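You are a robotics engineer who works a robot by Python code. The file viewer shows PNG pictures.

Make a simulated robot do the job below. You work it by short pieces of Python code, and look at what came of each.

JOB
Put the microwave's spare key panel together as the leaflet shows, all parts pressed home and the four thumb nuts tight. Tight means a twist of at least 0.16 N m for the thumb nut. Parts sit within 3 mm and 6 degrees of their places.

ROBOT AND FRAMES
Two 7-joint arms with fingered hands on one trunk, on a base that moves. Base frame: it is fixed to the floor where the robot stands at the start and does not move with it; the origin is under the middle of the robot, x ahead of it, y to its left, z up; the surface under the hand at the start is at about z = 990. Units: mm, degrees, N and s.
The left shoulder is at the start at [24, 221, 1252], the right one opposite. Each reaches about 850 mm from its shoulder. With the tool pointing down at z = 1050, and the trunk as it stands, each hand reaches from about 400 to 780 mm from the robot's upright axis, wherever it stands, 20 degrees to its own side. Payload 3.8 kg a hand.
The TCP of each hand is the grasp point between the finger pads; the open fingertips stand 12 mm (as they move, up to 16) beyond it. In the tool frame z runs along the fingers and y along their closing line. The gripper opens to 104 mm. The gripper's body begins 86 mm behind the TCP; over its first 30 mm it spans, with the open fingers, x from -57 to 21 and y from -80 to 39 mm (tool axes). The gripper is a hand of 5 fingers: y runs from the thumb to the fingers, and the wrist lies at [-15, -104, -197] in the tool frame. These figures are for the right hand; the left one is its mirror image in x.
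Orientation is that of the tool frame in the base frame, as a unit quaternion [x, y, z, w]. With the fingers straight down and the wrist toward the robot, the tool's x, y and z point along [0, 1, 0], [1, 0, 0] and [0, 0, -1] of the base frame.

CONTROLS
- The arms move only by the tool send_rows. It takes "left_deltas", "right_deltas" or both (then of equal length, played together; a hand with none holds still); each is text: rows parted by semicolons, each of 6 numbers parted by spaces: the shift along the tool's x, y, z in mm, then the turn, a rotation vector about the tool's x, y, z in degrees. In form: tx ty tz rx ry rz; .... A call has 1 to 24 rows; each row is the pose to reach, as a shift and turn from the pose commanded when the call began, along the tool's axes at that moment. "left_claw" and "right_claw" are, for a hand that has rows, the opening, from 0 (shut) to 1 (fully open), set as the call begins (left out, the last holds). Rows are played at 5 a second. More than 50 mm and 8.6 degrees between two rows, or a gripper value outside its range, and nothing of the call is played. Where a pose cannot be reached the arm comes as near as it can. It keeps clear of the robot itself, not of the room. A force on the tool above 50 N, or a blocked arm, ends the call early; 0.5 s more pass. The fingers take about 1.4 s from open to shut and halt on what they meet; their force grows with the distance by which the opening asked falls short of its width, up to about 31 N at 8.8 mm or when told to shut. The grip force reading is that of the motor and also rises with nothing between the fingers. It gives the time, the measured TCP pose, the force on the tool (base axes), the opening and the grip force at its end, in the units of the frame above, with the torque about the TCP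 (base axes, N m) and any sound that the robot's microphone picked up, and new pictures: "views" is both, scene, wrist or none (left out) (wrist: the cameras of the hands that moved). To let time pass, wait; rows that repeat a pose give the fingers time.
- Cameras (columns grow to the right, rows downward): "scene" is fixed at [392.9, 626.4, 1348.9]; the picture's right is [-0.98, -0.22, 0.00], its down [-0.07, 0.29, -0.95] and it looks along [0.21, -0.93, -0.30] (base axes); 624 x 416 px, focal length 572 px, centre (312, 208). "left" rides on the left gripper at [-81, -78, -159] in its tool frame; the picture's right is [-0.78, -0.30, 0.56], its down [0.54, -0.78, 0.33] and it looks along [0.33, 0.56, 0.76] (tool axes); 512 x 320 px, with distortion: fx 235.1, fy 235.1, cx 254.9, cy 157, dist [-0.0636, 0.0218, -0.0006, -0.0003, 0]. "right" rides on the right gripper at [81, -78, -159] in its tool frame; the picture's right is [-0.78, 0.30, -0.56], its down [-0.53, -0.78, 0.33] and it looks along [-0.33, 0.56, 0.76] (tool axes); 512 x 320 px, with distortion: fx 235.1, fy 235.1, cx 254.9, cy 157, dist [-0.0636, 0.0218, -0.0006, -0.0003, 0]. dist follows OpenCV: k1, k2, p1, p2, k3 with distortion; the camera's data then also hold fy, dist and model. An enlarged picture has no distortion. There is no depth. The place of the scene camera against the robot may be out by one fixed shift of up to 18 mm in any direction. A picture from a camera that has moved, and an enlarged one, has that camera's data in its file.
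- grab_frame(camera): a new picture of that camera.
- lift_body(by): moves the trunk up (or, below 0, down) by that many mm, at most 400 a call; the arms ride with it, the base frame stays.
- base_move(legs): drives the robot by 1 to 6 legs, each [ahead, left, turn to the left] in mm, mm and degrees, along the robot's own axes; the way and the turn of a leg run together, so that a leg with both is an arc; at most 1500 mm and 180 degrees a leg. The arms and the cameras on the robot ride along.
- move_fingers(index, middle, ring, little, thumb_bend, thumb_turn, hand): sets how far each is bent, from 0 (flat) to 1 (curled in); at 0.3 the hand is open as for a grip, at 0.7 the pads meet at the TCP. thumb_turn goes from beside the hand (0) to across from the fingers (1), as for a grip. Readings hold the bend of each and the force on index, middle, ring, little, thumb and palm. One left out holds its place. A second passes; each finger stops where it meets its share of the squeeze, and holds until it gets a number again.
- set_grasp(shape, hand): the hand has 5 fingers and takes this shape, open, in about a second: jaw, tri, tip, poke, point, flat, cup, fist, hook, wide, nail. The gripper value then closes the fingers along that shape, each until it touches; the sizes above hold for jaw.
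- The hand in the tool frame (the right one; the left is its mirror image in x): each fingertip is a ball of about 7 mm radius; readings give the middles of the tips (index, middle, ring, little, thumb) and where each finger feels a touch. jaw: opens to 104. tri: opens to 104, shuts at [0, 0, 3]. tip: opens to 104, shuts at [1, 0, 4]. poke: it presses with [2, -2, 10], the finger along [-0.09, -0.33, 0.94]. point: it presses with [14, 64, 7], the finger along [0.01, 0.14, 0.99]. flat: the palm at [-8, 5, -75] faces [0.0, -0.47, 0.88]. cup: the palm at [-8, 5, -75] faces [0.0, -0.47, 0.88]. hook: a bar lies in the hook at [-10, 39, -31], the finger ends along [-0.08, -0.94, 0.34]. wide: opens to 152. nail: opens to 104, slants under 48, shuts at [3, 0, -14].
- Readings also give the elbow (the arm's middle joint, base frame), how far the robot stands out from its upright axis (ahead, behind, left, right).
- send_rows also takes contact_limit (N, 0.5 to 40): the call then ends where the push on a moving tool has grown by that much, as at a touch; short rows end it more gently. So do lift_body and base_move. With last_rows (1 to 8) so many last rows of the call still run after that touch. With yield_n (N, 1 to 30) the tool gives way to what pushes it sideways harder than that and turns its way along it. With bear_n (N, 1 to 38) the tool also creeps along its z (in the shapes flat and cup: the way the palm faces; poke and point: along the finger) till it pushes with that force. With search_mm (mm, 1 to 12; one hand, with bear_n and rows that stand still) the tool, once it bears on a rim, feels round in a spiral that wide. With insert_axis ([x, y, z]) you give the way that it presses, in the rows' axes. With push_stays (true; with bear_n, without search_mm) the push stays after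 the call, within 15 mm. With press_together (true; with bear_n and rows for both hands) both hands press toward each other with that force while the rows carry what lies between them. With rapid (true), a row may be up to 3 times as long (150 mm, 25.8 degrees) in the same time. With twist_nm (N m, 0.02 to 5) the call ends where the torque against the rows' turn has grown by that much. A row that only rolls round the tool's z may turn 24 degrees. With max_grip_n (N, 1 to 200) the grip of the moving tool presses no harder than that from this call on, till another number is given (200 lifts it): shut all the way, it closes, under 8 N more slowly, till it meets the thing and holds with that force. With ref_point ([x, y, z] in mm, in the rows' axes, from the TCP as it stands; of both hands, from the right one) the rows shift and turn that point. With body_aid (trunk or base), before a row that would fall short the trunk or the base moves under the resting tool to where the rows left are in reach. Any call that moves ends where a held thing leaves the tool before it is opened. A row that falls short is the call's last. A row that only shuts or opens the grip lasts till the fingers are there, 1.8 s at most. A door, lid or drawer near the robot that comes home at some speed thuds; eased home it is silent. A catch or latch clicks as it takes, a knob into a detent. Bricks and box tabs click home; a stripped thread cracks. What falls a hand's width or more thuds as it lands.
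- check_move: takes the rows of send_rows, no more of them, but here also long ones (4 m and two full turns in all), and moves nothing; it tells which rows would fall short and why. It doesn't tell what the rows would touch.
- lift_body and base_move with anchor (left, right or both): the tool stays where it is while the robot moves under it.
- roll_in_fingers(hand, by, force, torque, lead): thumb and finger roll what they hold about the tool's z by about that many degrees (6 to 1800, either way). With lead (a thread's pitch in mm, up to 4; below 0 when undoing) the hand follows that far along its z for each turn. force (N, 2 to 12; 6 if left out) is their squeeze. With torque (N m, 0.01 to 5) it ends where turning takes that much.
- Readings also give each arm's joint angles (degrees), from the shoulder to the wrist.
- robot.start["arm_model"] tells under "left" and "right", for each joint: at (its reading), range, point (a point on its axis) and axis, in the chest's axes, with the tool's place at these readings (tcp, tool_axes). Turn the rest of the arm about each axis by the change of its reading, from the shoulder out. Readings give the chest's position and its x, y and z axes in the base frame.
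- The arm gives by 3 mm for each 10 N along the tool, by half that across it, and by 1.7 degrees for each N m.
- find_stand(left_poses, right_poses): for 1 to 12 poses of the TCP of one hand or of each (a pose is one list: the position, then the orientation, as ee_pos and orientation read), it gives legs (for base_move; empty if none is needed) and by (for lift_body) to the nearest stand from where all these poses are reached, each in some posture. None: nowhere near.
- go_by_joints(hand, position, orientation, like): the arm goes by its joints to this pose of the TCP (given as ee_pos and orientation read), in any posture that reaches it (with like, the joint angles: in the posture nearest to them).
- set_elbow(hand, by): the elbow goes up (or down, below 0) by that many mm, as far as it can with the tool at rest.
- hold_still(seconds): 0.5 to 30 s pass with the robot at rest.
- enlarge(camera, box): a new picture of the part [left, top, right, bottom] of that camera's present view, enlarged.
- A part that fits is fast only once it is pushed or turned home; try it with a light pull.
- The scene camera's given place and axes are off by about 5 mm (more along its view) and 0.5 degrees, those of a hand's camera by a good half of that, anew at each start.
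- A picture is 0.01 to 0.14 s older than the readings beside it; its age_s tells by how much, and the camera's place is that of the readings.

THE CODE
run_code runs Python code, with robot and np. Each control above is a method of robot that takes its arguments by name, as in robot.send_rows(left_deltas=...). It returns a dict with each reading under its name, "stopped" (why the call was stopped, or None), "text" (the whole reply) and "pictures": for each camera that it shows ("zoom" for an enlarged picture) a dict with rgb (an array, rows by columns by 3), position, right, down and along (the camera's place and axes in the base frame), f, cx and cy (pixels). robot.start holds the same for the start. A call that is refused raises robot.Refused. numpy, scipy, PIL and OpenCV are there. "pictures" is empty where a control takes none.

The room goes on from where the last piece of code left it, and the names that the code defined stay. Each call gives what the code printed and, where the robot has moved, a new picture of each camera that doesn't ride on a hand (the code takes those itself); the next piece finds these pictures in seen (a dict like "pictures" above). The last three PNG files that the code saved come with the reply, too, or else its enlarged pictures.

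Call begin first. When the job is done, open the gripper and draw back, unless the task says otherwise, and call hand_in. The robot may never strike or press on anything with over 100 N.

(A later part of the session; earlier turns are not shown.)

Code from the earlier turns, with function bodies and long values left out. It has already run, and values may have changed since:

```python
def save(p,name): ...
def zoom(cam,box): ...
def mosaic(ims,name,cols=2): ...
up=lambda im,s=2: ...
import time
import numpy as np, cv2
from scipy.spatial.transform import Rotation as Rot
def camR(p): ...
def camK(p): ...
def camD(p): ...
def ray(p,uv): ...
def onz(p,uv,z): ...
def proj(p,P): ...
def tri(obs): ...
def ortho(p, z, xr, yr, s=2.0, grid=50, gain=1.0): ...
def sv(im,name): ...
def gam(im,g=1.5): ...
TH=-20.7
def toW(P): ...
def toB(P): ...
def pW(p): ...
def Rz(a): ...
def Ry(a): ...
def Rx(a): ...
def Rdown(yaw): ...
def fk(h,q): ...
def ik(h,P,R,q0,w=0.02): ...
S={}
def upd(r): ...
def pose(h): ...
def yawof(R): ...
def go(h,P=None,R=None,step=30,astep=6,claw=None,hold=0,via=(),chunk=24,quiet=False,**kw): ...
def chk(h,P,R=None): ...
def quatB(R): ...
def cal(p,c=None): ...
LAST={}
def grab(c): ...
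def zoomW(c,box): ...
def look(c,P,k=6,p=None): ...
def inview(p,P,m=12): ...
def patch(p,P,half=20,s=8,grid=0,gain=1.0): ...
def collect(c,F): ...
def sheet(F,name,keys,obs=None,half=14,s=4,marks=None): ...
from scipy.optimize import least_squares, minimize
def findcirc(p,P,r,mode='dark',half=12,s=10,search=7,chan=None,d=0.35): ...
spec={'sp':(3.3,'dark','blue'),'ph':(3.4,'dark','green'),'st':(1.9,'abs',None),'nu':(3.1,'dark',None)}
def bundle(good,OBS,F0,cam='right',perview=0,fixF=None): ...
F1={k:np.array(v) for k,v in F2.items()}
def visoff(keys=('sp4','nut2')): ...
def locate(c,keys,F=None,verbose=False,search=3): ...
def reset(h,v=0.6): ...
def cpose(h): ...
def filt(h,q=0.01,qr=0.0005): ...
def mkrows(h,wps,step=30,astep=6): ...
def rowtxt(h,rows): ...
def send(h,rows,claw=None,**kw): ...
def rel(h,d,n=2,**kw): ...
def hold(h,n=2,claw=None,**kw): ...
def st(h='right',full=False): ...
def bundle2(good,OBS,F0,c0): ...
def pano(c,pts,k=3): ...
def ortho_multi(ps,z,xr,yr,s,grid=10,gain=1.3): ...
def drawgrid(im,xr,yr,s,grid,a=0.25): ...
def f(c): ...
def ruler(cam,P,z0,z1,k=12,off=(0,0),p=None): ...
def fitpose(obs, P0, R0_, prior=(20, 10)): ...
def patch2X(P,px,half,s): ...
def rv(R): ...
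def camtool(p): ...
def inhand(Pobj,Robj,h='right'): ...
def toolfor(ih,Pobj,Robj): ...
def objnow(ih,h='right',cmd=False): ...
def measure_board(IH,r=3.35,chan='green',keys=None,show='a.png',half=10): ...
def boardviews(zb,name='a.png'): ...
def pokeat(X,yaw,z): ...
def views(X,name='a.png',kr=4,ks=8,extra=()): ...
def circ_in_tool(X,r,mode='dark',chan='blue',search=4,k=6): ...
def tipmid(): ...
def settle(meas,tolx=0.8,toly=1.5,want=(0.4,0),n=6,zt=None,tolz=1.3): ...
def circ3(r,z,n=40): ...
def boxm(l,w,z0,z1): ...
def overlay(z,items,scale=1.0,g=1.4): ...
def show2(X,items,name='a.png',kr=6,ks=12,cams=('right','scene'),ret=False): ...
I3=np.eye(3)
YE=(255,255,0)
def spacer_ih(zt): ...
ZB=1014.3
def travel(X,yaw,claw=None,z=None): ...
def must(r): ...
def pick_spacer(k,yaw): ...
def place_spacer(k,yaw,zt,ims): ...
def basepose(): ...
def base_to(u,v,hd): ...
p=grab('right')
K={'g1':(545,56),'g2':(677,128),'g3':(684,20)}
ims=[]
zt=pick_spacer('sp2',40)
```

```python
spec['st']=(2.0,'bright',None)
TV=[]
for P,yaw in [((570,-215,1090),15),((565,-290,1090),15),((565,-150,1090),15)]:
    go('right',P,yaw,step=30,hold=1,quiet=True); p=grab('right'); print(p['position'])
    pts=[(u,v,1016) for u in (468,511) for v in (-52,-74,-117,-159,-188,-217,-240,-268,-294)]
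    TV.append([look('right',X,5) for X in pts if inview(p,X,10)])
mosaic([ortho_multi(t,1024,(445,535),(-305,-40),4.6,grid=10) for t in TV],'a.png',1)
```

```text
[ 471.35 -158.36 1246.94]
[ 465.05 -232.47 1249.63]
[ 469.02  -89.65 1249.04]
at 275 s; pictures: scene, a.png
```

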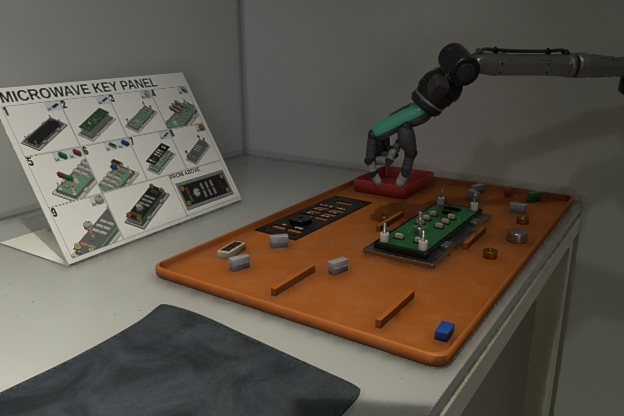

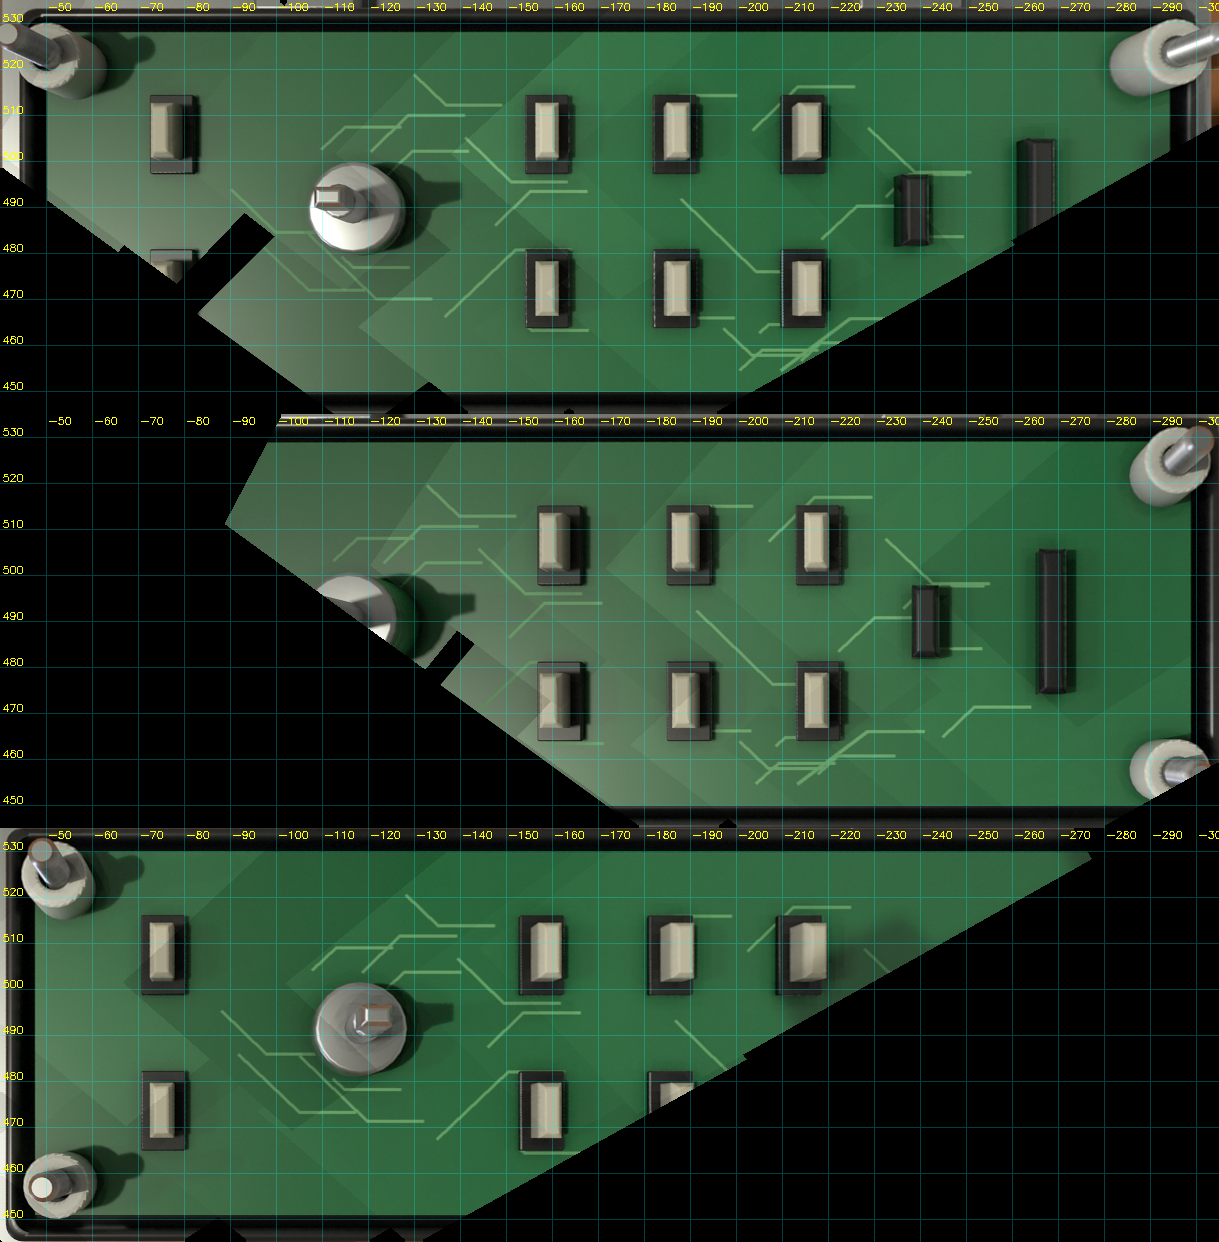

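```python
lib10=r'''
def box_samples(l,w,z0,z1,r,cam,c0=(0,0),ds=1.0,inner=0.4,bottom=True,vert=True):
    # cam: camera position in the model frame. returns points, tangents, weights
    c=np.array([c0[0],c0[1],(z0+z1)/2]); hs=np.array([l/2,w/2,(z1-z0)/2]); out=[]
    E=np.eye(3)
    for ax in range(3):
        a,b=[(1,2),(0,2),(0,1)][ax]
        if ax==2 and not vert: continue
        for sa in (-1,1):
            for sb in (-1,1):
                if ax<2 and sb<0 and not bottom: continue
                L=hs[ax]-max(r,0.3)-0.3
                if L<=0: continue
                n=max(2,int(2*L/ds)); m=c+E[a]*sa*(hs[a]-r)+E[b]*sb*(hs[b]-r)
                v=cam-m; va,vb=sa*v[a]>r,sb*v[b]>r
                if not(va or vb): continue
                if va and vb:
                    if not inner: continue
                    o=(E[a]*sa+E[b]*sb)/np.sqrt(2); wt=inner
                else:
                    o=np.cross(E[ax],v); o/=np.linalg.norm(o); o*=np.sign(o@(E[a]*sa+E[b]*sb)); wt=1.0
                for t in np.linspace(-L,L,n): out.append(np.r_[m+o*r+E[ax]*t,E[ax],wt])
    return np.array(out).reshape(-1,7)
def ring_samples(r,z,c0=(0,0),n=32,wt=1.0,keep=None):
    a=np.linspace(0,2*np.pi,n,endpoint=False)
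    o=np.c_[c0[0]+r*np.cos(a),c0[1]+r*np.sin(a),np.full(n,z),-np.sin(a),np.cos(a),0*a,np.full(n,wt)]
    return o if keep is None else o[keep(np.c_[np.cos(a),np.sin(a)])]
def cyl_samples(r,z0,z1,cam,c0=(0,0),fil=0.0,inner=0.4,n=40,bottom=True):
    v=cam[:2]-np.array(c0); d=np.linalg.norm(v); u=v/d; out=[]
    out.append(ring_samples(r-0.3*fil,z1-0.3*fil,c0,n,1.0,lambda N:N@v<r))
    if inner: out.append(ring_samples(r-0.3*fil,z1-0.3*fil,c0,n,inner,lambda N:N@v>=r))
    if bottom: out.append(ring_samples(r-0.3*fil,z0+0.3*fil,c0,n,1.0,lambda N:N@v>=r))
    if d>r*1.2:
        for s in (-1,1):
            o=u*r/d+s*np.array([-u[1],u[0]])*np.sqrt(1-(r/d)**2)
            zs=np.arange(z0+1,z1-0.9,1.0); out.append(np.array([[c0[0]+r*o[0],c0[1]+r*o[1],z,0,0,1,1] for z in zs]).reshape(-1,7))
    return np.vstack(out)
def finger_caps(h='right'):
    p,R=pose(h); T=np.array(S[h+'_fingertips']); caps=[]
    ids=[0,4] if S[h+'_shape'] in('tip','nail','poke') else [0,1,4]
    for i in ids:
        s=-1 if i==4 else 1; w=abs(T[i][1]); k=np.clip((50-w)/40,0,1)
        j1=T[i]+np.array([0,s*(2+9*k),-17]); j2=j1+np.array([0,s*(2+8*k)*(1.2 if i==4 else 1),-32])
        caps+=[(p+R@T[i],p+R@j1,8.3),(p+R@j1,p+R@j2,11.5)]
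        if i==4: caps.append((p+R@j2,p+R@np.array([-3,-25,-85]),19))
    return caps
def seg_block(X,C,caps,boxes=()):
    ok=np.ones(len(X),bool); D=C-X; D/=np.linalg.norm(D,axis=1)[:,None]
    for a,b,r in caps:
        for t in np.linspace(0,1,8):
            q=a+(b-a)*t; s=np.maximum(((q-X)*D).sum(1),0); ok&=np.linalg.norm(X+D*s[:,None]-q,axis=1)>r
    for P,R,lo,hi in boxes:
        x=(X-P)@R; d=D@R; d=np.where(np.abs(d)<1e-9,1e-9,d); t1=(np.array(lo)-x)/d; t2=(np.array(hi)-x)/d
        tn=np.minimum(t1,t2).max(1); tf=np.maximum(t1,t2).min(1); ok&=~((tf>np.maximum(tn,0.5)))
    return ok
def grads(z,sig):
    key='_g%g'%sig
    if key not in z:
        im=np.sqrt(z['rgb'].astype(np.float32)/255)*255; im=cv2.GaussianBlur(im,(0,0),sig)
        z[key]=(cv2.Sobel(im,cv2.CV_32F,1,0,ksize=3)/8*sig,cv2.Sobel(im,cv2.CV_32F,0,1,ksize=3)/8*sig)
    return z[key]
def dirgrad(z,sig,uv,n):
    gx,gy=grads(z,sig); sh=uv.shape[:-1]; u=uv.reshape(-1,2).astype(np.float32); N=len(u); W=1024; pad=(-N)%W
    mx=np.r_[u[:,0],np.zeros(pad,np.float32)].reshape(-1,W); my=np.r_[u[:,1],np.zeros(pad,np.float32)].reshape(-1,W)
    a=cv2.remap(gx,mx,my,cv2.INTER_LINEAR).reshape(-1,3)[:N]; b=cv2.remap(gy,mx,my,cv2.INTER_LINEAR).reshape(-1,3)[:N]
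    nn=np.broadcast_to(n,uv.shape).reshape(-1,2)
    return np.linalg.norm(a*nn[:,:1]+b*nn[:,1:],axis=1).reshape(sh)
def edgefit(zs,model,P0,R0_,prior=(3,3,1,3,3,5),caps=(),boxes=(),coarse=(3,3,0,0,0,6),pivot=(0,0,0),soff=0.6,nrand=1500,seed=0,wmm=(1.0,0.7,0.5,0.4)):
    # pose update x: shift (W), turn (W axes, degrees) about the model point pivot
    P0=np.array(P0,float); piv=np.array(pivot,float); prior=np.array(prior,float)
    def pz(x):
        R=Rot.from_rotvec(np.radians(x[3:6])).as_matrix()@R0_; return P0+R0_@piv+x[:3]-R@piv,R
    def prep(x):
        P,R=pz(x); out=[]
        for z in zs:
            s=model((z['position']-P)@R); X=P+s[:,:3]@R.T; ok=seg_block(X,z['position'],caps,boxes)
            uv=proj(z,X); H,W=z['rgb'].shape[:2]; ok&=(uv[:,0]>4)&(uv[:,0]<W-4)&(uv[:,1]>4)&(uv[:,1]<H-4)
            s=s[ok]; X=X[ok]; uv=uv[ok]
            if len(s)==0: out.append(None); continue
            t=proj(z,X+0.2*s[:,3:6]@R.T)-uv; t/=np.linalg.norm(t,axis=1)[:,None]+1e-9
            out.append((s,np.c_[-t[:,1],t[:,0]],z['f']/((P-z['position'])@z['along'])))
        return out
    mixed=len({z['cam'] for z in zs})>1
    def uvs(x,z,s):
        P,R=pz(x); return proj(z,P+s[:,:3]@R.T+(x[6:9] if (mixed and z['cam']=='scene') else 0))
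    x=np.zeros(9); pr=prep(x)
    if coarse is not None:
        def score(x,mm):
            tot=0;n=0
            for z,q in zip(zs,pr):
                if q is None: continue
                g=dirgrad(z,max(1.0,round(mm*q[2]*2)/2),uvs(x,z,q[0]),q[1]); tot+=(q[0][:,6]*g/(g+8)).sum(); n+=q[0][:,6].sum()
            return tot/max(n,1)-0.002*((x[:6]/prior)**2).sum()
        rng=np.random.default_rng(seed); cs=np.array(coarse,float)
        X=np.c_[rng.uniform(-1,1,(nrand,6))*cs,np.zeros((nrand,3))]; X[0]=0
        sc=np.array([score(a,0.6) for a in X]); top=X[np.argsort(-sc)[:8]]
        X=np.vstack([top]+[top+np.c_[rng.normal(0,1,(8,6))*cs*0.12,np.zeros((8,3))] for _ in range(50)])
        sc=np.array([score(a,0.3) for a in X]); x=X[sc.argmax()].copy()
    for w in wmm:
        pr=prep(x); cor=[]
        for z,q in zip(zs,pr):
            if q is None: continue
            s,n,k=q; uv=uvs(x,z,s); off=np.linspace(-w*k,w*k,41)
            g=dirgrad(z,1.0,uv[:,None,:]+off[None,:,None]*n[:,None,:],n[:,None,:])
            j=(g*np.exp(-0.5*(off/(w*k))**2)).argmax(1); gm=g[np.arange(len(j)),j]
            wt=s[:,6]*np.clip((gm-1.0)/4,0,1)*((j>0)&(j<40))
            cor.append((z,s,n,uv+off[j][:,None]*n,wt,k))
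        def f(x):
            o=[((uvs(x,z,s)-m)*n).sum(1)/k*wt/0.3 for z,s,n,m,wt,k in cor]
            return np.concatenate(o+[x[:6]/prior*0.7,x[6:9]/soff*0.7])
        sol=least_squares(f,x,loss='cauchy',f_scale=0.8,max_nfev=15); x=sol.x
    wts=np.concatenate([c[4] for c in cor]); e=np.concatenate([((uvs(x,z,s)-m)*n).sum(1)/k for z,s,n,m,wt,k in cor])
    inl=(np.abs(e)<0.25)&(wts>0.15)
    P,R=pz(x)
    return dict(P=P,R=R,x=x,inl=inl.mean(),n=len(e),rms=float(np.sqrt(np.mean(e[inl]**2))) if inl.any() else 9,cor=cor,uv=[uvs(x,z,s) for z,s,n,m,wt,k in cor],sd=np.sqrt(np.diag(np.linalg.inv(sol.jac.T@sol.jac))))
def fitims(r,g=1.4):
    ims=[]
    for (z,s,n,m,wt,k),uv in zip(r['cor'],r['uv']):
        sc=624/z['rgb'].shape[1]; im=np.ascontiguousarray(cv2.resize(gam(z['rgb'],g),None,fx=sc,fy=sc,interpolation=cv2.INTER_CUBIC))
        e=np.abs(((uv-m)*n).sum(1)/k)
        for q,ee,w in zip(uv,e,wt): cv2.circle(im,(int(round(((q[0]+.5)*sc-.5)*16)),int(round(((q[1]+.5)*sc-.5)*16))),20,(0,255,255) if ee<0.25 and w>0.15 else (255,0,255),-1,cv2.LINE_AA,4)
        ims.append(im)
    return ims
def fs(r): return 'P=%s rot=%s inl=%.2f n=%d rms=%.2f off=%s'%(r['P'],ypr(r['R']),r['inl'],r['n'],r['rms'],r['x'][6:9])
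def ypr(R): return Rot.from_matrix(R).as_euler('ZYX',degrees=True).round(1)
'''
open('lib10.py','w').write(lib10); exec(lib10)
STEM={'g':(471.6,-75.0),'r':(507.4,-75.0),'n1':(471.8,-159),'f1':(507.4,-159),'n2':(471.8,-188),'f2':(507.4,-188),'n3':(471.8,-217),'f3':(507.4,-217)}
def m_base(cam): return box_samples(18,10,0,1.5,0.2,cam,inner=0,vert=False)
def m_ring(cam): return cyl_samples(7,0,14,cam,fil=0.7,inner=0)
res={}
ims=[]
for vi,t in enumerate(TV):
    for k,X in STEM.items():
        X3=np.array([X[0],X[1],ZB]); c=[z for z in t if inview(z,X3,70)]
        if not c: continue
        z=min(c,key=lambda z:np.linalg.norm(proj(z,X3)[0]-[256,160]))
        r=edgefit([z],m_base,X3,I3,prior=(2,2,0.01,0.01,0.01,0.5),coarse=(2,2,0,0,0,0),nrand=200,boxes=[(X3,I3,(-6.5,-3,0),(6.5,3,10))])
        res[(vi,k)]=r['P']; print(vi,k,fs(r)); ims+=fitims(r)
mosaic(ims[:4],'a.png')
```

```text
0 r P=[ 507.22  -74.99 1014.3 ] rot=[-0.5  0.   0. ] inl=0.94 n=36 rms=0.09 off=[0. 0. 0.]
0 n1 P=[ 472.35 -159.43 1014.3 ] rot=[-0.  0. -0.] inl=0.92 n=48 rms=0.10 off=[0. 0. 0.]
0 f1 P=[ 507.23 -159.02 1014.3 ] rot=[-0.3  0.  -0. ] inl=0.75 n=48 rms=0.09 off=[0. 0. 0.]
0 n2 P=[ 472.42 -188.46 1014.3 ] rot=[ 0. -0. -0.] inl=0.79 n=48 rms=0.09 off=[0. 0. 0.]
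0 f2 P=[ 507.25 -188.44 1014.3 ] rot=[ 0.  0. -0.] inl=0.81 n=48 rms=0.10 off=[0. 0. 0.]
0 n3 P=[ 472.42 -217.53 1014.3 ] rot=[ 0. -0. -0.] inl=0.88 n=48 rms=0.11 off=[0. 0. 0.]
0 f3 P=[ 507.26 -217.26 1014.3 ] rot=[-1.1  0.   0. ] inl=0.97 n=36 rms=0.12 off=[0. 0. 0.]
1 n1 P=[ 472.92 -160.18 1014.3 ] rot=[-0.1  0.   0. ] inl=0.78 n=36 rms=0.08 off=[0. 0. 0.]
1 f1 P=[ 508.1 -160.3 1014.3] rot=[-0.1  0.   0. ] inl=0.80 n=35 rms=0.07 off=[0. 0. 0.]
1 n2 P=[ 472.96 -189.67 1014.3 ] rot=[ 0.1 -0.   0. ] inl=0.72 n=36 rms=0.04 off=[0. 0. 0.]
1 f2 P=[ 508.13 -189.68 1014.3 ] rot=[ 0.  0. -0.] inl=0.77 n=35 rms=0.06 off=[0. 0. 0.]
1 n3 P=[ 472.99 -218.96 1014.3 ] rot=[0.1 0.  0. ] inl=0.83 n=36 rms=0.05 off=[0. 0. 0.]
1 f3 P=[ 508.16 -218.92 1014.3 ] rot=[ 0.  0. -0.] inl=0.80 n=35 rms=0.05 off=[0. 0. 0.]
2 g P=[ 473.81  -75.48 1014.3 ] rot=[-0.1 -0.  -0. ] inl=0.90 n=48 rms=0.12 off=[0. 0. 0.]
2 r P=[ 508.97  -74.69 1014.3 ] rot=[ 0.1 -0.   0. ] inl=0.98 n=48 rms=0.11 off=[0. 0. 0.]
2 n1 P=[ 473.7 -160.6 1014.3] rot=[ 0.  0. -0.] inl=0.77 n=48 rms=0.06 off=[0. 0. 0.]
2 f1 P=[ 508.94 -160.   1014.3 ] rot=[0.2 0.  0. ] inl=0.92 n=48 rms=0.12 off=[0. 0. 0.]
2 f2 P=[ 508.89 -189.28 1014.3 ] rot=[-0.  0. -0.] inl=1.00 n=36 rms=0.05 off=[0. 0. 0.]
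2 f3 P=[ 508.93 -218.37 1014.3 ] rot=[-0.1  0.   0. ] inl=0.97 n=36 rms=0.06 off=[0. 0. 0.]
at 275 s; pictures: a.png
```

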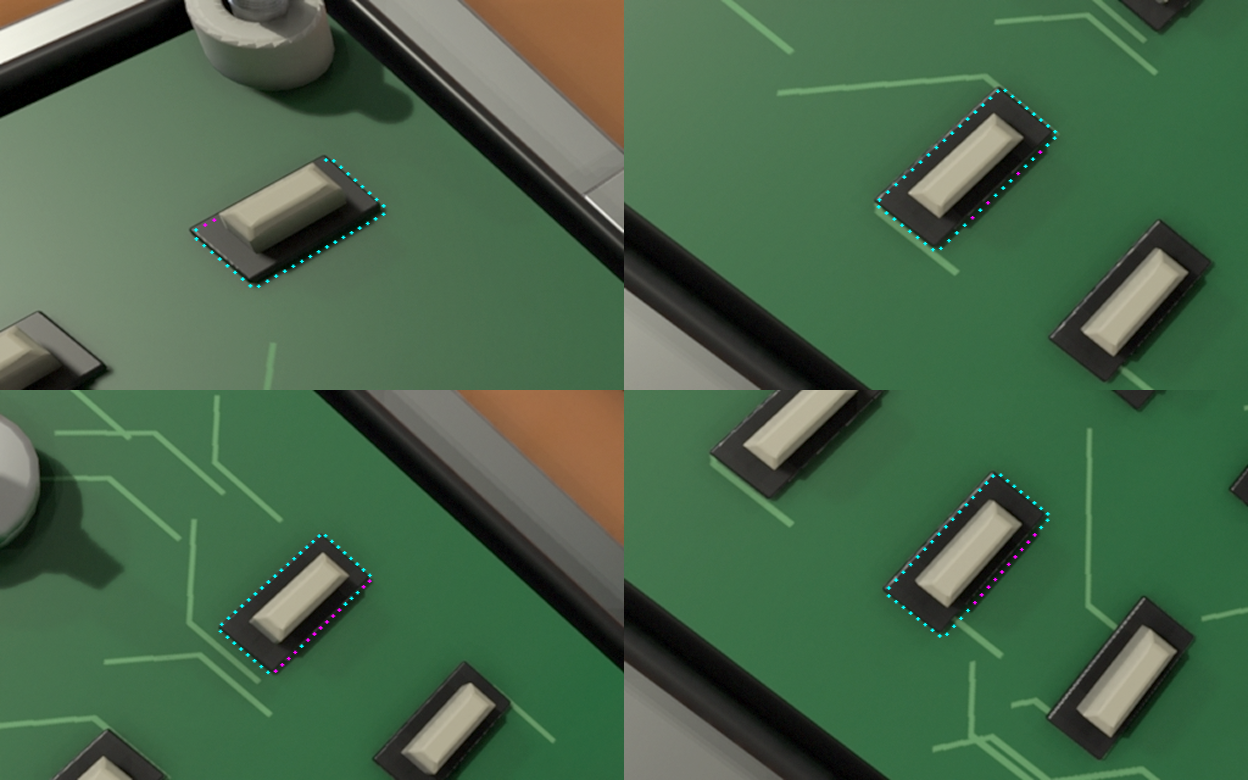

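```python
UC=490.05
STEM={'g':(UC-17.5,-74.4),'r':(UC+17.5,-74.4)}
for i,v in enumerate((-159.4,-188.5,-217.6)): STEM['n%d'%(i+1)]=(UC-17.5,v); STEM['f%d'%(i+1)]=(UC+17.5,v)
ZTR=994.4
def m_key(cam):   # origin: middle of the bottom face; x along the length
    s=box_samples(30,13,0,20,1.0,cam,inner=0.4)
    rib=box_samples(25,17,9.4,10.9,0.25,cam,inner=0,vert=False,ds=1.5); rib=rib[np.abs(rib[:,3])>0.5]; rib[:,6]*=0.5
    ok=seg_block(rib[:,:3],cam,(),[(np.zeros(3),I3,(-15,-6.5,0),(15,6.5,20))]); rib=rib[ok]
    ok=seg_block(s[:,:3],cam,(),[(np.zeros(3),I3,(-12.5,6.6,9.4),(12.5,8.5,10.9)),(np.zeros(3),I3,(-12.5,-8.5,9.4),(12.5,-6.6,10.9))])
    return np.vstack([s[ok],rib])
M_KEY=boxm(30,13,0,20)
KEYS={'g1':((545,58.4),71.9),'g2':((676,129.3),72.8),'g3':((681.5,23),43.9)}
def fit_on_tray(model,X,ang,h,cams=('right','scene'),coarse=(2.5,2.5,0,0,0,5),kr=4,ks=10,caps=None):
    X3=np.array([X[0],X[1],ZTR]); zs=[]
    for c in cams:
        grab(c); zs.append(look(c,X3+[0,0,h/2],ks if c=='scene' else kr))
    return edgefit(zs,model,X3,Rz(ang),prior=(3,3,0.5,0.1,0.1,5),coarse=coarse,caps=finger_caps() if caps is None else caps,nrand=600)
X,ang=KEYS['g1']; yaw=ang-90
print(chk('right',(X[0],X[1],1014),yaw).split('\n')[0])
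travel(X,yaw,claw=0.30)
go('right',(X[0],X[1],1035),yaw,step=20,hold=1)
t0=time.time(); r=fit_on_tray(m_key,X,ang,20); print(fs(r),time.time()-t0); mosaic(fitims(r),'a.png')
```

```text
every row is in reach
r t=278 p=[ 545.    56.5 1033.5] (-cmd [ 0.  -1.3 -1.1]) yaw=-18.2 z=[-0.2 -0. ] F=[0.6 0.4 0.7] M=[-0.02  0.03 -0.01] w=29.2 g=0.1 elb=[ 333. -212. 1121.] stop=None
P=[542.92  56.67 993.06] rot=[72.5  0.2 -0.6] inl=0.78 n=305 rms=0.10 off=[0.79 0.14 0.96] 2.797121286392212
at 278 s; pictures: scene, a.png
```

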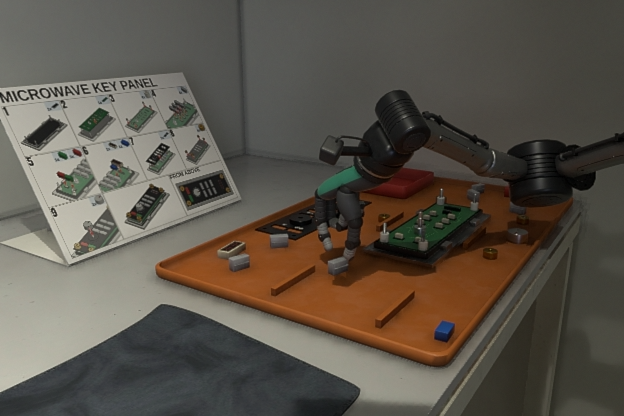

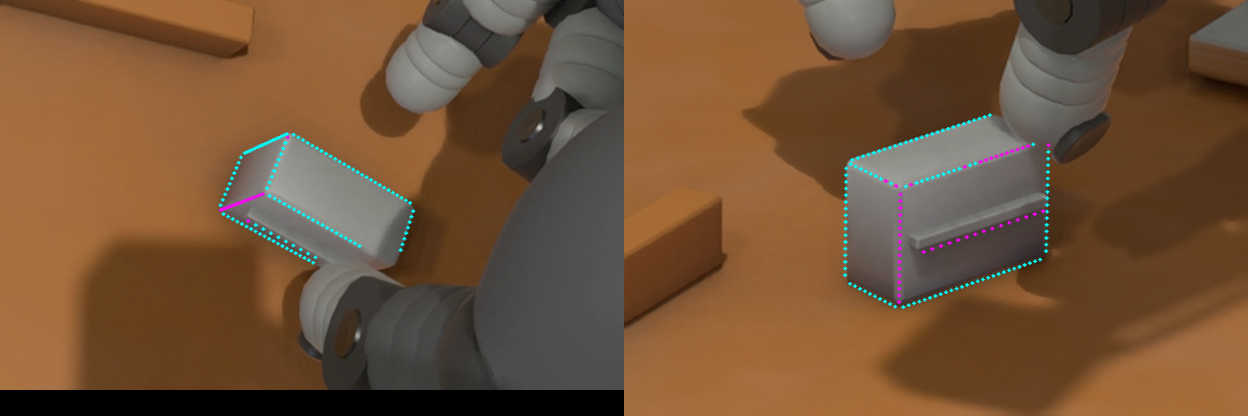

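```python
def m_key(cam):
    s=box_samples(30,13,0,20,1.0,cam,inner=0.4)
    rib=box_samples(25,17,10.2,11.8,0.25,cam,inner=0,vert=False,ds=1.5); rib=rib[np.abs(rib[:,3])>0.5]; rib[:,6]*=0.5
    ok=seg_block(rib[:,:3],cam,(),[(np.zeros(3),I3,(-15,-6.5,0),(15,6.5,20))]); rib=rib[ok]
    ok=seg_block(s[:,:3],cam,(),[(np.zeros(3),I3,(-12.5,6.6,10.2),(12.5,8.5,11.8)),(np.zeros(3),I3,(-12.5,-8.5,10.2),(12.5,-6.6,11.8))])
    return np.vstack([s[ok],rib])
def fit_held(model,IH,h,cams=('right','scene'),coarse=(2,2,1.5,4,4,5),prior=(3,3,2,4,4,5),kr=5,ks=10,boxes=(),nrand=1200):
    P,R=objnow(IH); zs=[]
    for c in cams:
        grab(c); zs.append(look(c,P+R@[0,0,h/2],ks if c=='scene' else kr))
    r=edgefit(zs,model,P,R,prior=prior,coarse=coarse,caps=finger_caps(),pivot=(0,0,h*0.75),boxes=boxes,nrand=nrand)
    r['IH']=inhand(r['P'],r['R']); return r
def ihs(IH):
    # object origin in the tool frame; tilt of its up axis in tool x,y; turn of its x axis
    return 't=%s up=%s turn=%.1f'%(IH[0].round(1),np.degrees(IH[1][:2,2]).round(1),np.degrees(np.arctan2(IH[1][1,0],IH[1][0,0])))
def grasp_box(model,X,ang,yaw,h,ztcp,claw,grip,wmin,wmax,want=(0.4,-0.3),tolx=1.2,toly=1.5,cams=('right',)):
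    R=Rdown(yaw); P=np.array([X[0],X[1],0])-R@np.array([want[0],want[1],0]); info={}
    must(go('right',(P[0],P[1],ztcp),yaw,step=3,claw=claw,contact_limit=4,hold=1))
    def meas():
        r=fit_on_tray(model,X,ang,h,cams=cams,coarse=(2.5,2.5,0,0,0,2)); info['r']=r
        return inhand(r['P']+[0,0,h],r['R'])[0]
    settle(meas,zt=ztcp,want=want,tolx=tolx,toly=toly,n=5)
    r=info['r']; IH=inhand(r['P'],r['R']); print('   before closing',ihs(IH),'inl %.2f'%r['inl'])
    hold('right',6,claw=0.0,max_grip_n=grip); st('right')
    assert wmin<S['right_gripper_width']<wmax
    p,_=cpose('right')
    go('right',p+[0,0,12],None,step=4,quiet=True); go('right',(p[0],p[1],1060),None,step=15,hold=1,quiet=True)
    assert wmin<S['right_gripper_width']<wmax
    return IH
X=r['P'][:2]+r['x'][6:8]*0.8; ang=ypr(r['R'])[0]; yaw=ang-90
IH=grasp_box(m_key,X,ang,yaw,20,1013.8,0.30,8,5,15)
r=fit_held(m_key,IH,20); print(fs(r)); IH=r['IH']; print(ihs(IH)); st('right',True); mosaic(fitims(r),'a.png')
```

```text
r t=280 p=[ 542.9   55.8 1014.2] (-cmd [-0.6 -0.4  0.3]) yaw=-17.7 z=[-0.4 -0.1] F=[-0.3 -0.6 -0.7] M=[-0.01 -0.    0.  ] w=29.2 g=0.1 elb=[ 327. -220. 1113.] stop=None
   settle [0.57 0.74] 0.4
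   before closing t=[ 1.   0.6 21.1] up=[-0.2 -0.4] turn=0.2 inl 0.90
r t=282 p=[ 544.7   56.3 1014.2] (-cmd [0.9 0.1 0.2]) yaw=-17.7 z=[-0.2 -0.1] F=[ 0.3 -0.3  2.3] M=[-0.01 -0.    0.02] w=8.6 g=5.0 elb=[ 329. -223. 1116.] stop=None
P=[ 542.78   56.78 1037.09] rot=[73.2  0.1  2.6] inl=0.73 n=209 rms=0.07 off=[ 0.61 -0.13  1.82]
t=[-0.1 -2.1 21.6] up=[-0.1  2.2] turn=-0.9
r t=284 p=[ 545.    56.3 1058.7] (-cmd [ 1.   0.1 -1.1]) yaw=-17.7 z=[-0.4 -0.1] F=[ 0.7 -0.4 -0.6] M=[ 0.02 -0.   -0.03] w=8.5 g=5.5 elb=[ 339. -213. 1129.] stop=None
   q=[56.2, 40.3, -46.0, 110.8, 28.9, -111.8, 76.7] ff=[4.6, 0.0, 0.0, 0.0, 4.5, 0.0] tips=[[1.4, 11.0, 3.9], [-7.8, -2.7, -53.5], [-24.1, -5.5, -61.4], [-35.7, -6.1, -67.1], [0.3, -13.6, 3.1]]
at 284 s; pictures: scene, a.png
```

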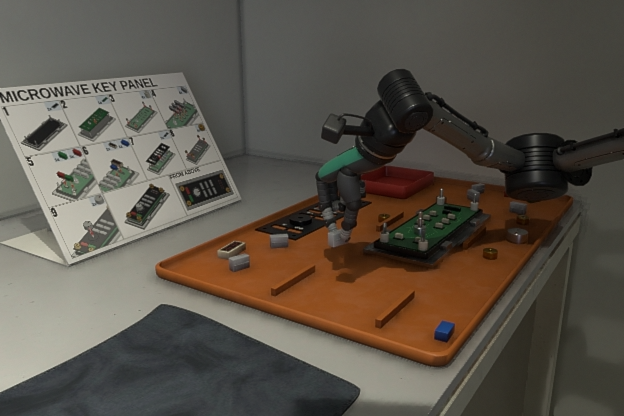

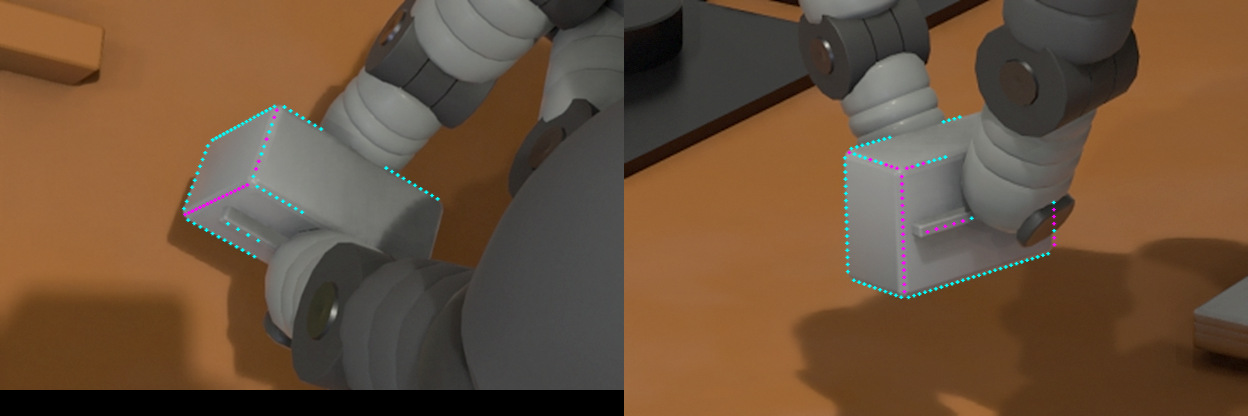

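```python
M_STEM=boxm(12,5,1.5,8.2)+boxm(18,10,0,1.5)[:2]
def hover(IH,model,h,T,zb,Robj,caps_boxes=(),step=4,name=None,items=(),ks=10):
    P,R=toolfor(IH,[T[0],T[1],zb],Robj); must(go('right',P,R,step=step,astep=3,hold=1,quiet=True))
    r=fit_held(model,IH,h,boxes=caps_boxes,ks=ks); IH=r['IH']; st('right')
    print('   fit',ihs(IH),'inl %.2f n %d'%(r['inl'],r['n']),'| rel. target: hand',(r['P']-[T[0],T[1],zb]).round(1),'scene',(r['P']+r['x'][6:9]-[T[0],T[1],zb]).round(1),rv(r['R']@Robj.T).round(1))
    return IH,r
T=STEM['f3']; RK=Rz(180)
P,R=toolfor(IH,[T[0],T[1],1040],RK); print(chk('right',P,R).split('\n')[0])
travel(P,R)
IH,r=hover(IH,m_key,20,T,1036,RK,step=12); ims=fitims(r)
IH,r=hover(IH,m_key,20,T,1027.5,RK); ims+=fitims(r)
T3=[T[0],T[1],ZB]
ims+=show2(np.array(T3)+[0,0,10],[(M_STEM,[*STEM[k],ZB],I3,YE) for k in STEM],ret=True,kr=4,ks=10)[0]
mosaic(ims,'a.png')
```

```text
every row is in reach
r t=290 p=[ 507.3 -217.5 1055.1] (-cmd [-0.1 -0.8 -1.7]) yaw=89.2 z=[-0.   2.1] F=[-0.3 -0.1 -0.2] M=[0.02 0.02 0.  ] w=6.2 g=7.7 elb=[ 198. -389. 1282.] stop=None
   fit t=[ 1.8 -4.7 20.9] up=[0.5 2.8] turn=0.5 inl 0.68 n 219 | rel. target: hand [-2.1 -3.8 -2. ] scene [-2.  -3.9 -1.9] [-0.7 -0.5 -1.3]
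r t=290 p=[ 510.  -214.4 1049. ] (-cmd [ 0.4 -0.3  0.3]) yaw=90.2 z=[-0.4  2.8] F=[ 0.1 -0.5  0. ] M=[ 0.01 -0.02  0.  ] w=6.8 g=7.9 elb=[ 203. -390. 1270.] stop=None
   fit t=[ 3.  -0.4 21.3] up=[-0.2  0.5] turn=0.6 inl 0.77 n 227 | rel. target: hand [-0.7  3.9  0.3] scene [-0.4  3.3  1.9] [ 2.3  0.6 -0.4]
at 291 s; pictures: scene, a.png
```

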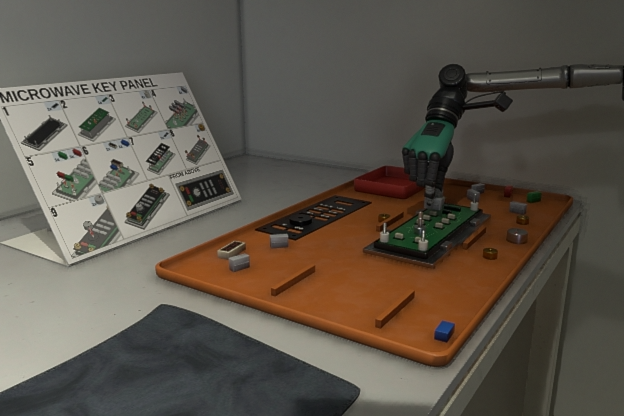

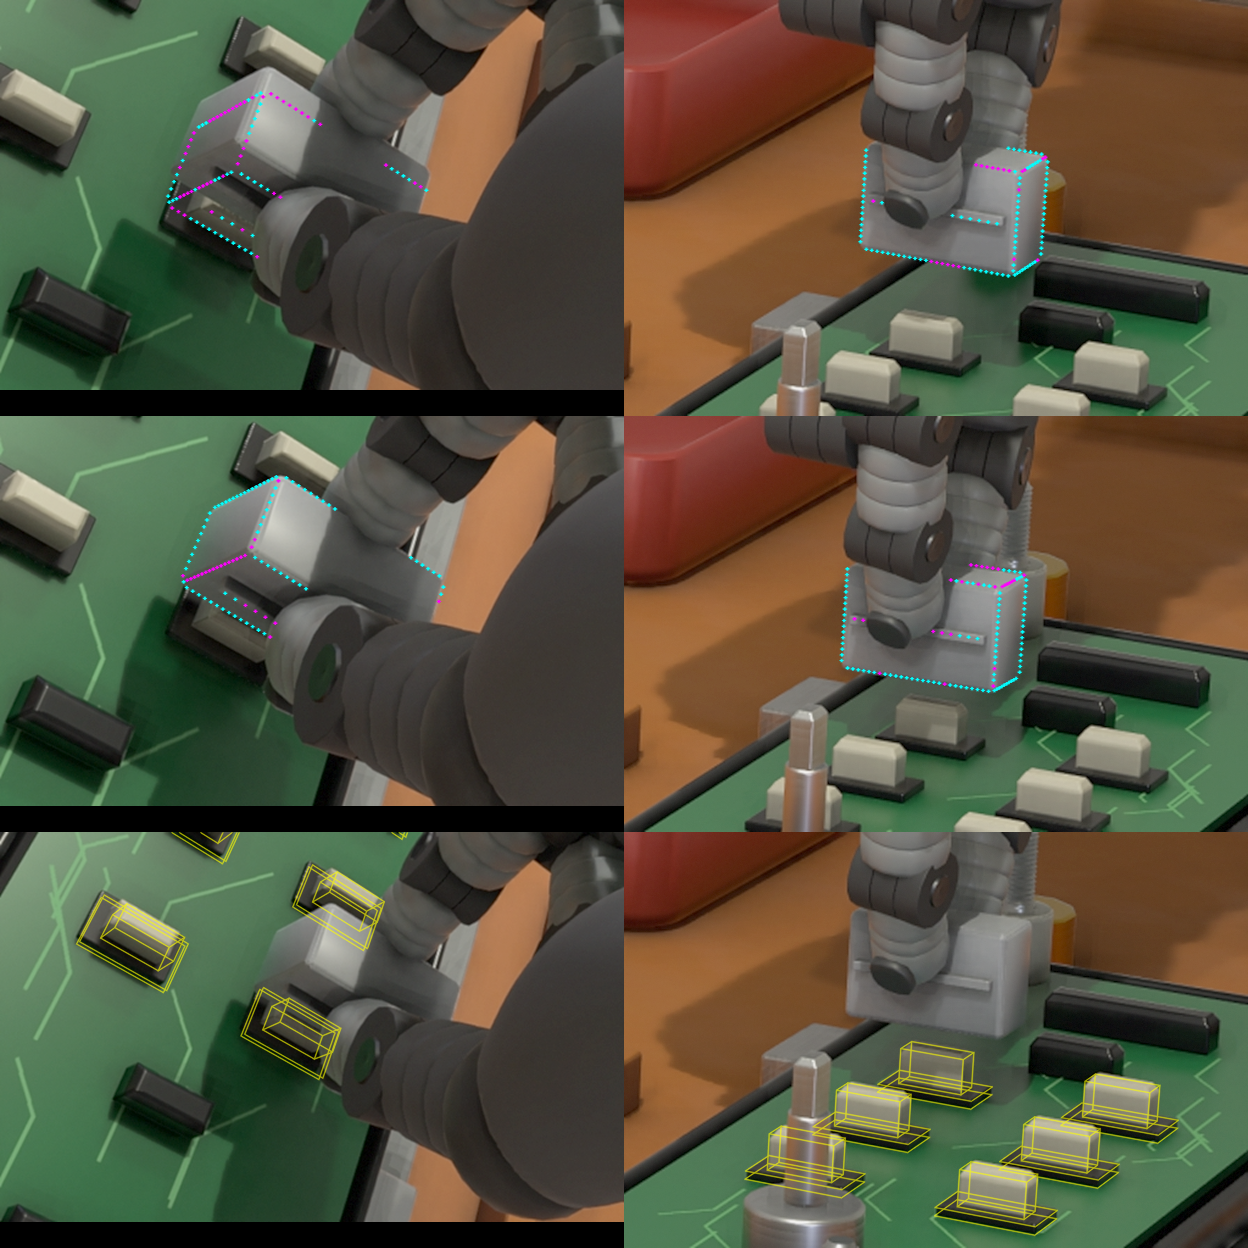

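```python
def fit_held(model,IH,h,cams=('right','scene'),coarse=(2.5,2.5,1.5,4,4,5),prior=(3,3,2,4,4,5),kr=5,ks=10,boxes=(),nrand=900,tries=3,pivz=0.75):
    P,R=objnow(IH); zs=[]
    for c in cams:
        grab(c); zs.append(look(c,P+R@[0,0,h/2],ks if c=='scene' else kr))
    best=None
    for sd in range(tries):
        r=edgefit(zs[:1],model,P,R,prior=prior,coarse=coarse,caps=finger_caps(),pivot=(0,0,h*pivz),boxes=boxes,nrand=nrand,seed=sd)
        r['q']=r['inl']*np.sqrt(r['n'])-0.05*((r['x'][:6]/np.array(prior))**2).sum()
        if best is None or r['q']>best['q']: best=r
    r=best; r1=r
    if len(zs)>1:
        # slide along the hand camera's line of sight to meet the scene picture
        rs=edgefit(zs[1:],model,r['P'],r['R'],prior=(2,1.5,2,1,1,1),coarse=(2.5,0,2.5,0,0,0),caps=finger_caps(),pivot=(0,0,h*pivz),boxes=boxes,nrand=300)
        r=edgefit(zs,model,r['P'],r['R'],prior=(2,2,2,3,3,3),coarse=None,caps=finger_caps(),pivot=(0,0,h*pivz),boxes=boxes,x0=np.r_[np.zeros(6),rs['P']-r['P']],soff=0.8)
    r['IH']=inhand(r['P'],r['R']); r['inl1']=r1['inl']; return r
lib10=lib10.replace("wmm=(1.0,0.7,0.5,0.4)):","wmm=(1.0,0.7,0.5,0.4),x0=None):").replace("x=np.zeros(9); pr=prep(x)","x=np.zeros(9) if x0 is None else np.array(x0,float); pr=prep(x)")
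open('lib10.py','w').write(lib10); exec(lib10)
IH,r=hover(IH,m_key,20,T,1026.5,RK,step=2); ims=fitims(r)
P,R=toolfor(IH,[T[0],T[1],1017],RK); go('right',P,R,step=0.6,contact_limit=3.5); st('right',True)
r=fit_held(m_key,IH,20); print(ihs(r['IH']),fs(r)); ims+=fitims(r); mosaic(ims,'a.png')
```

```text
r t=291 p=[ 512.2 -217.2 1048.2] (-cmd [1.3 0.2 0.3]) yaw=90.8 z=[0.3 0.4] F=[ 0.8 -0.2  0.3] M=[-0.02 -0.02  0.  ] w=6.8 g=8.1 elb=[ 206. -388. 1271.] stop=None
   fit t=[ 2.4 -1.3 21.2] up=[-0.4  1.3] turn=0.4 inl 0.77 n 221 | rel. target: hand [ 2.4 -0.8  0.5] scene [ 2.3 -4.5  0.6] [-0.9  0.1  0.3]
r t=295 p=[ 509.2 -217.2 1038.9] (-cmd [-0.5 -0.4  0.6]) yaw=90.7 z=[0.4 1.4] F=[-0.1  0.2  0.1] M=[-0.02  0.    0.  ] w=6.9 g=7.9 elb=[ 205. -392. 1274.] stop=None
r t=295 p=[ 509.2 -217.2 1038.9] (-cmd [-0.5 -0.4  0.6]) yaw=90.7 z=[0.4 1.4] F=[-0.1  0.2  0.1] M=[-0.02  0.    0.  ] w=6.9 g=7.9 elb=[ 205. -392. 1274.] stop=None
   q=[37.7, 95.2, -42.3, 89.6, 132.3, -74.3, -82.0] ff=[8.5, 0.0, 0.0, 0.0, 7.8, 0.0] tips=[[1.1, 11.5, 3.6], [-8.8, -2.3, -59.4], [-25.0, -3.7, -64.3], [-37.0, -5.3, -71.0], [1.1, -11.6, 2.6]]
t=[ 2.9 -1.3 21.1] up=[0.1 1.5] turn=0.7 P=[ 506.4 -218.1 1017.7] rot=[180.    0.6   0.1] inl=0.79 n=224 rms=0.09 off=[ 0.83 -0.13 -0.  ]
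at 295 s; pictures: scene, a.png
```

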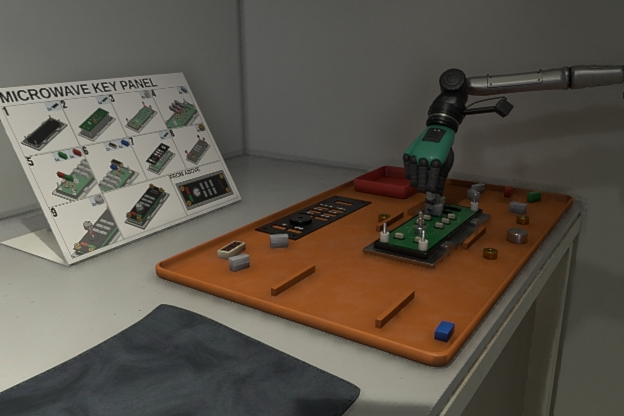

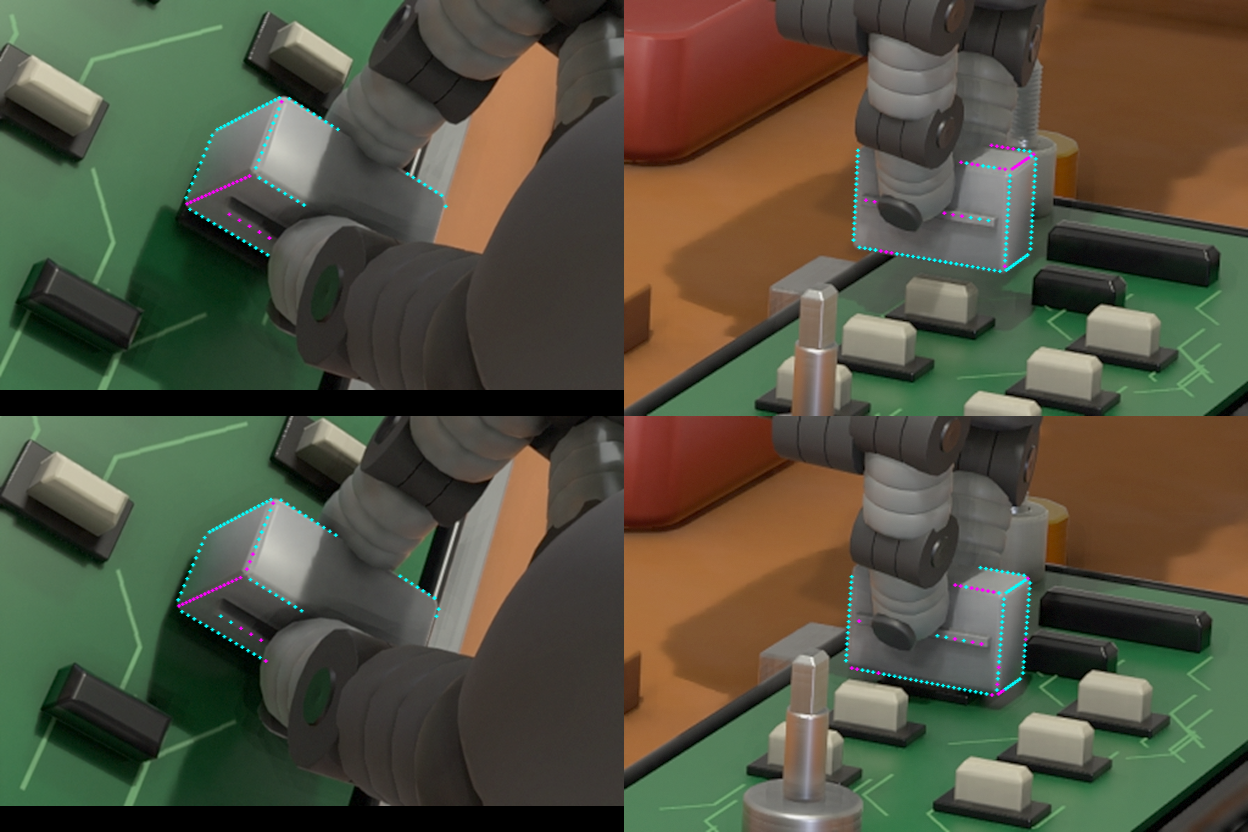

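```python
IH=r['IH']
for i in range(4):
    p,R=cpose('right'); go('right',p+[0,0,-1.5],None,step=0.5,hold=1,contact_limit=12); print('   ',S['right_finger forces'],S['right_fingertips'][0],S['right_fingertips'][4])
    if toW(S['right_contact_force'])[2]>7: break
r=fit_held(m_key,IH,20); print(ihs(r['IH']),fs(r)); ims=fitims(r); mosaic(ims,'a.png')
```

```text
r t=296 p=[ 510.4 -217.5 1037.2] (-cmd [ 0.7 -0.5  0.3]) yaw=90.7 z=[0.3 1.3] F=[-0.5  0.7  0.5] M=[ 0.02 -0.   -0.02] w=7.0 g=8.2 elb=[ 203. -388. 1271.] stop=None
    [8.4, 0.1, 0.0, 0.0, 7.4, 0.1] [1.1, 11.5, 3.6] [1.1, -11.6, 2.6]
r t=297 p=[ 510.6 -217.  1036.7] (-cmd [ 0.8 -0.1  1.3]) yaw=90.7 z=[0.4 1.4] F=[0.1 0.4 2.7] M=[ 0.03 -0.01  0.03] w=8.1 g=8.0 elb=[ 203. -388. 1271.] stop=None
   | heard: snap
    [8.9, 0.0, 0.0, 0.0, 8.0, 0.0] [1.1, 11.5, 3.6] [-0.3, -12.0, 3.0]
r t=298 p=[ 509.7 -217.8 1036.3] (-cmd [-0.1 -0.8  2.4]) yaw=90.7 z=[0.4 1.4] F=[0.4 0.  4.8] M=[0.01 0.   0.03] w=8.5 g=7.6 elb=[ 205. -390. 1271.] stop=None
    [9.4, 0.0, 0.1, 0.0, 9.1, 0.0] [1.6, 9.9, 4.0] [-0.3, -12.0, 3.0]
r t=299 p=[ 509.5 -217.6 1036.1] (-cmd [-0.2 -0.7  3.7]) yaw=90.6 z=[0.6 1.2] F=[ 1.2 -0.9  8.4] M=[-0.03 -0.02 -0.02] w=8.4 g=7.9 elb=[ 204. -392. 1271.] stop=None
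    [9.9, 0.0, 0.0, 0.0, 10.0, 0.1] [1.6, 9.9, 4.0] [-0.3, -12.0, 3.0]
t=[ 2.8 -1.  18.4] up=[-1.5  0.8] turn=-1.9 P=[ 506.96 -218.29 1017.66] rot=[-177.5   -0.8   -0.4] inl=0.81 n=227 rms=0.10 off=[ 0.38  0.02 -1.65]
at 299 s; pictures: scene, a.png
```

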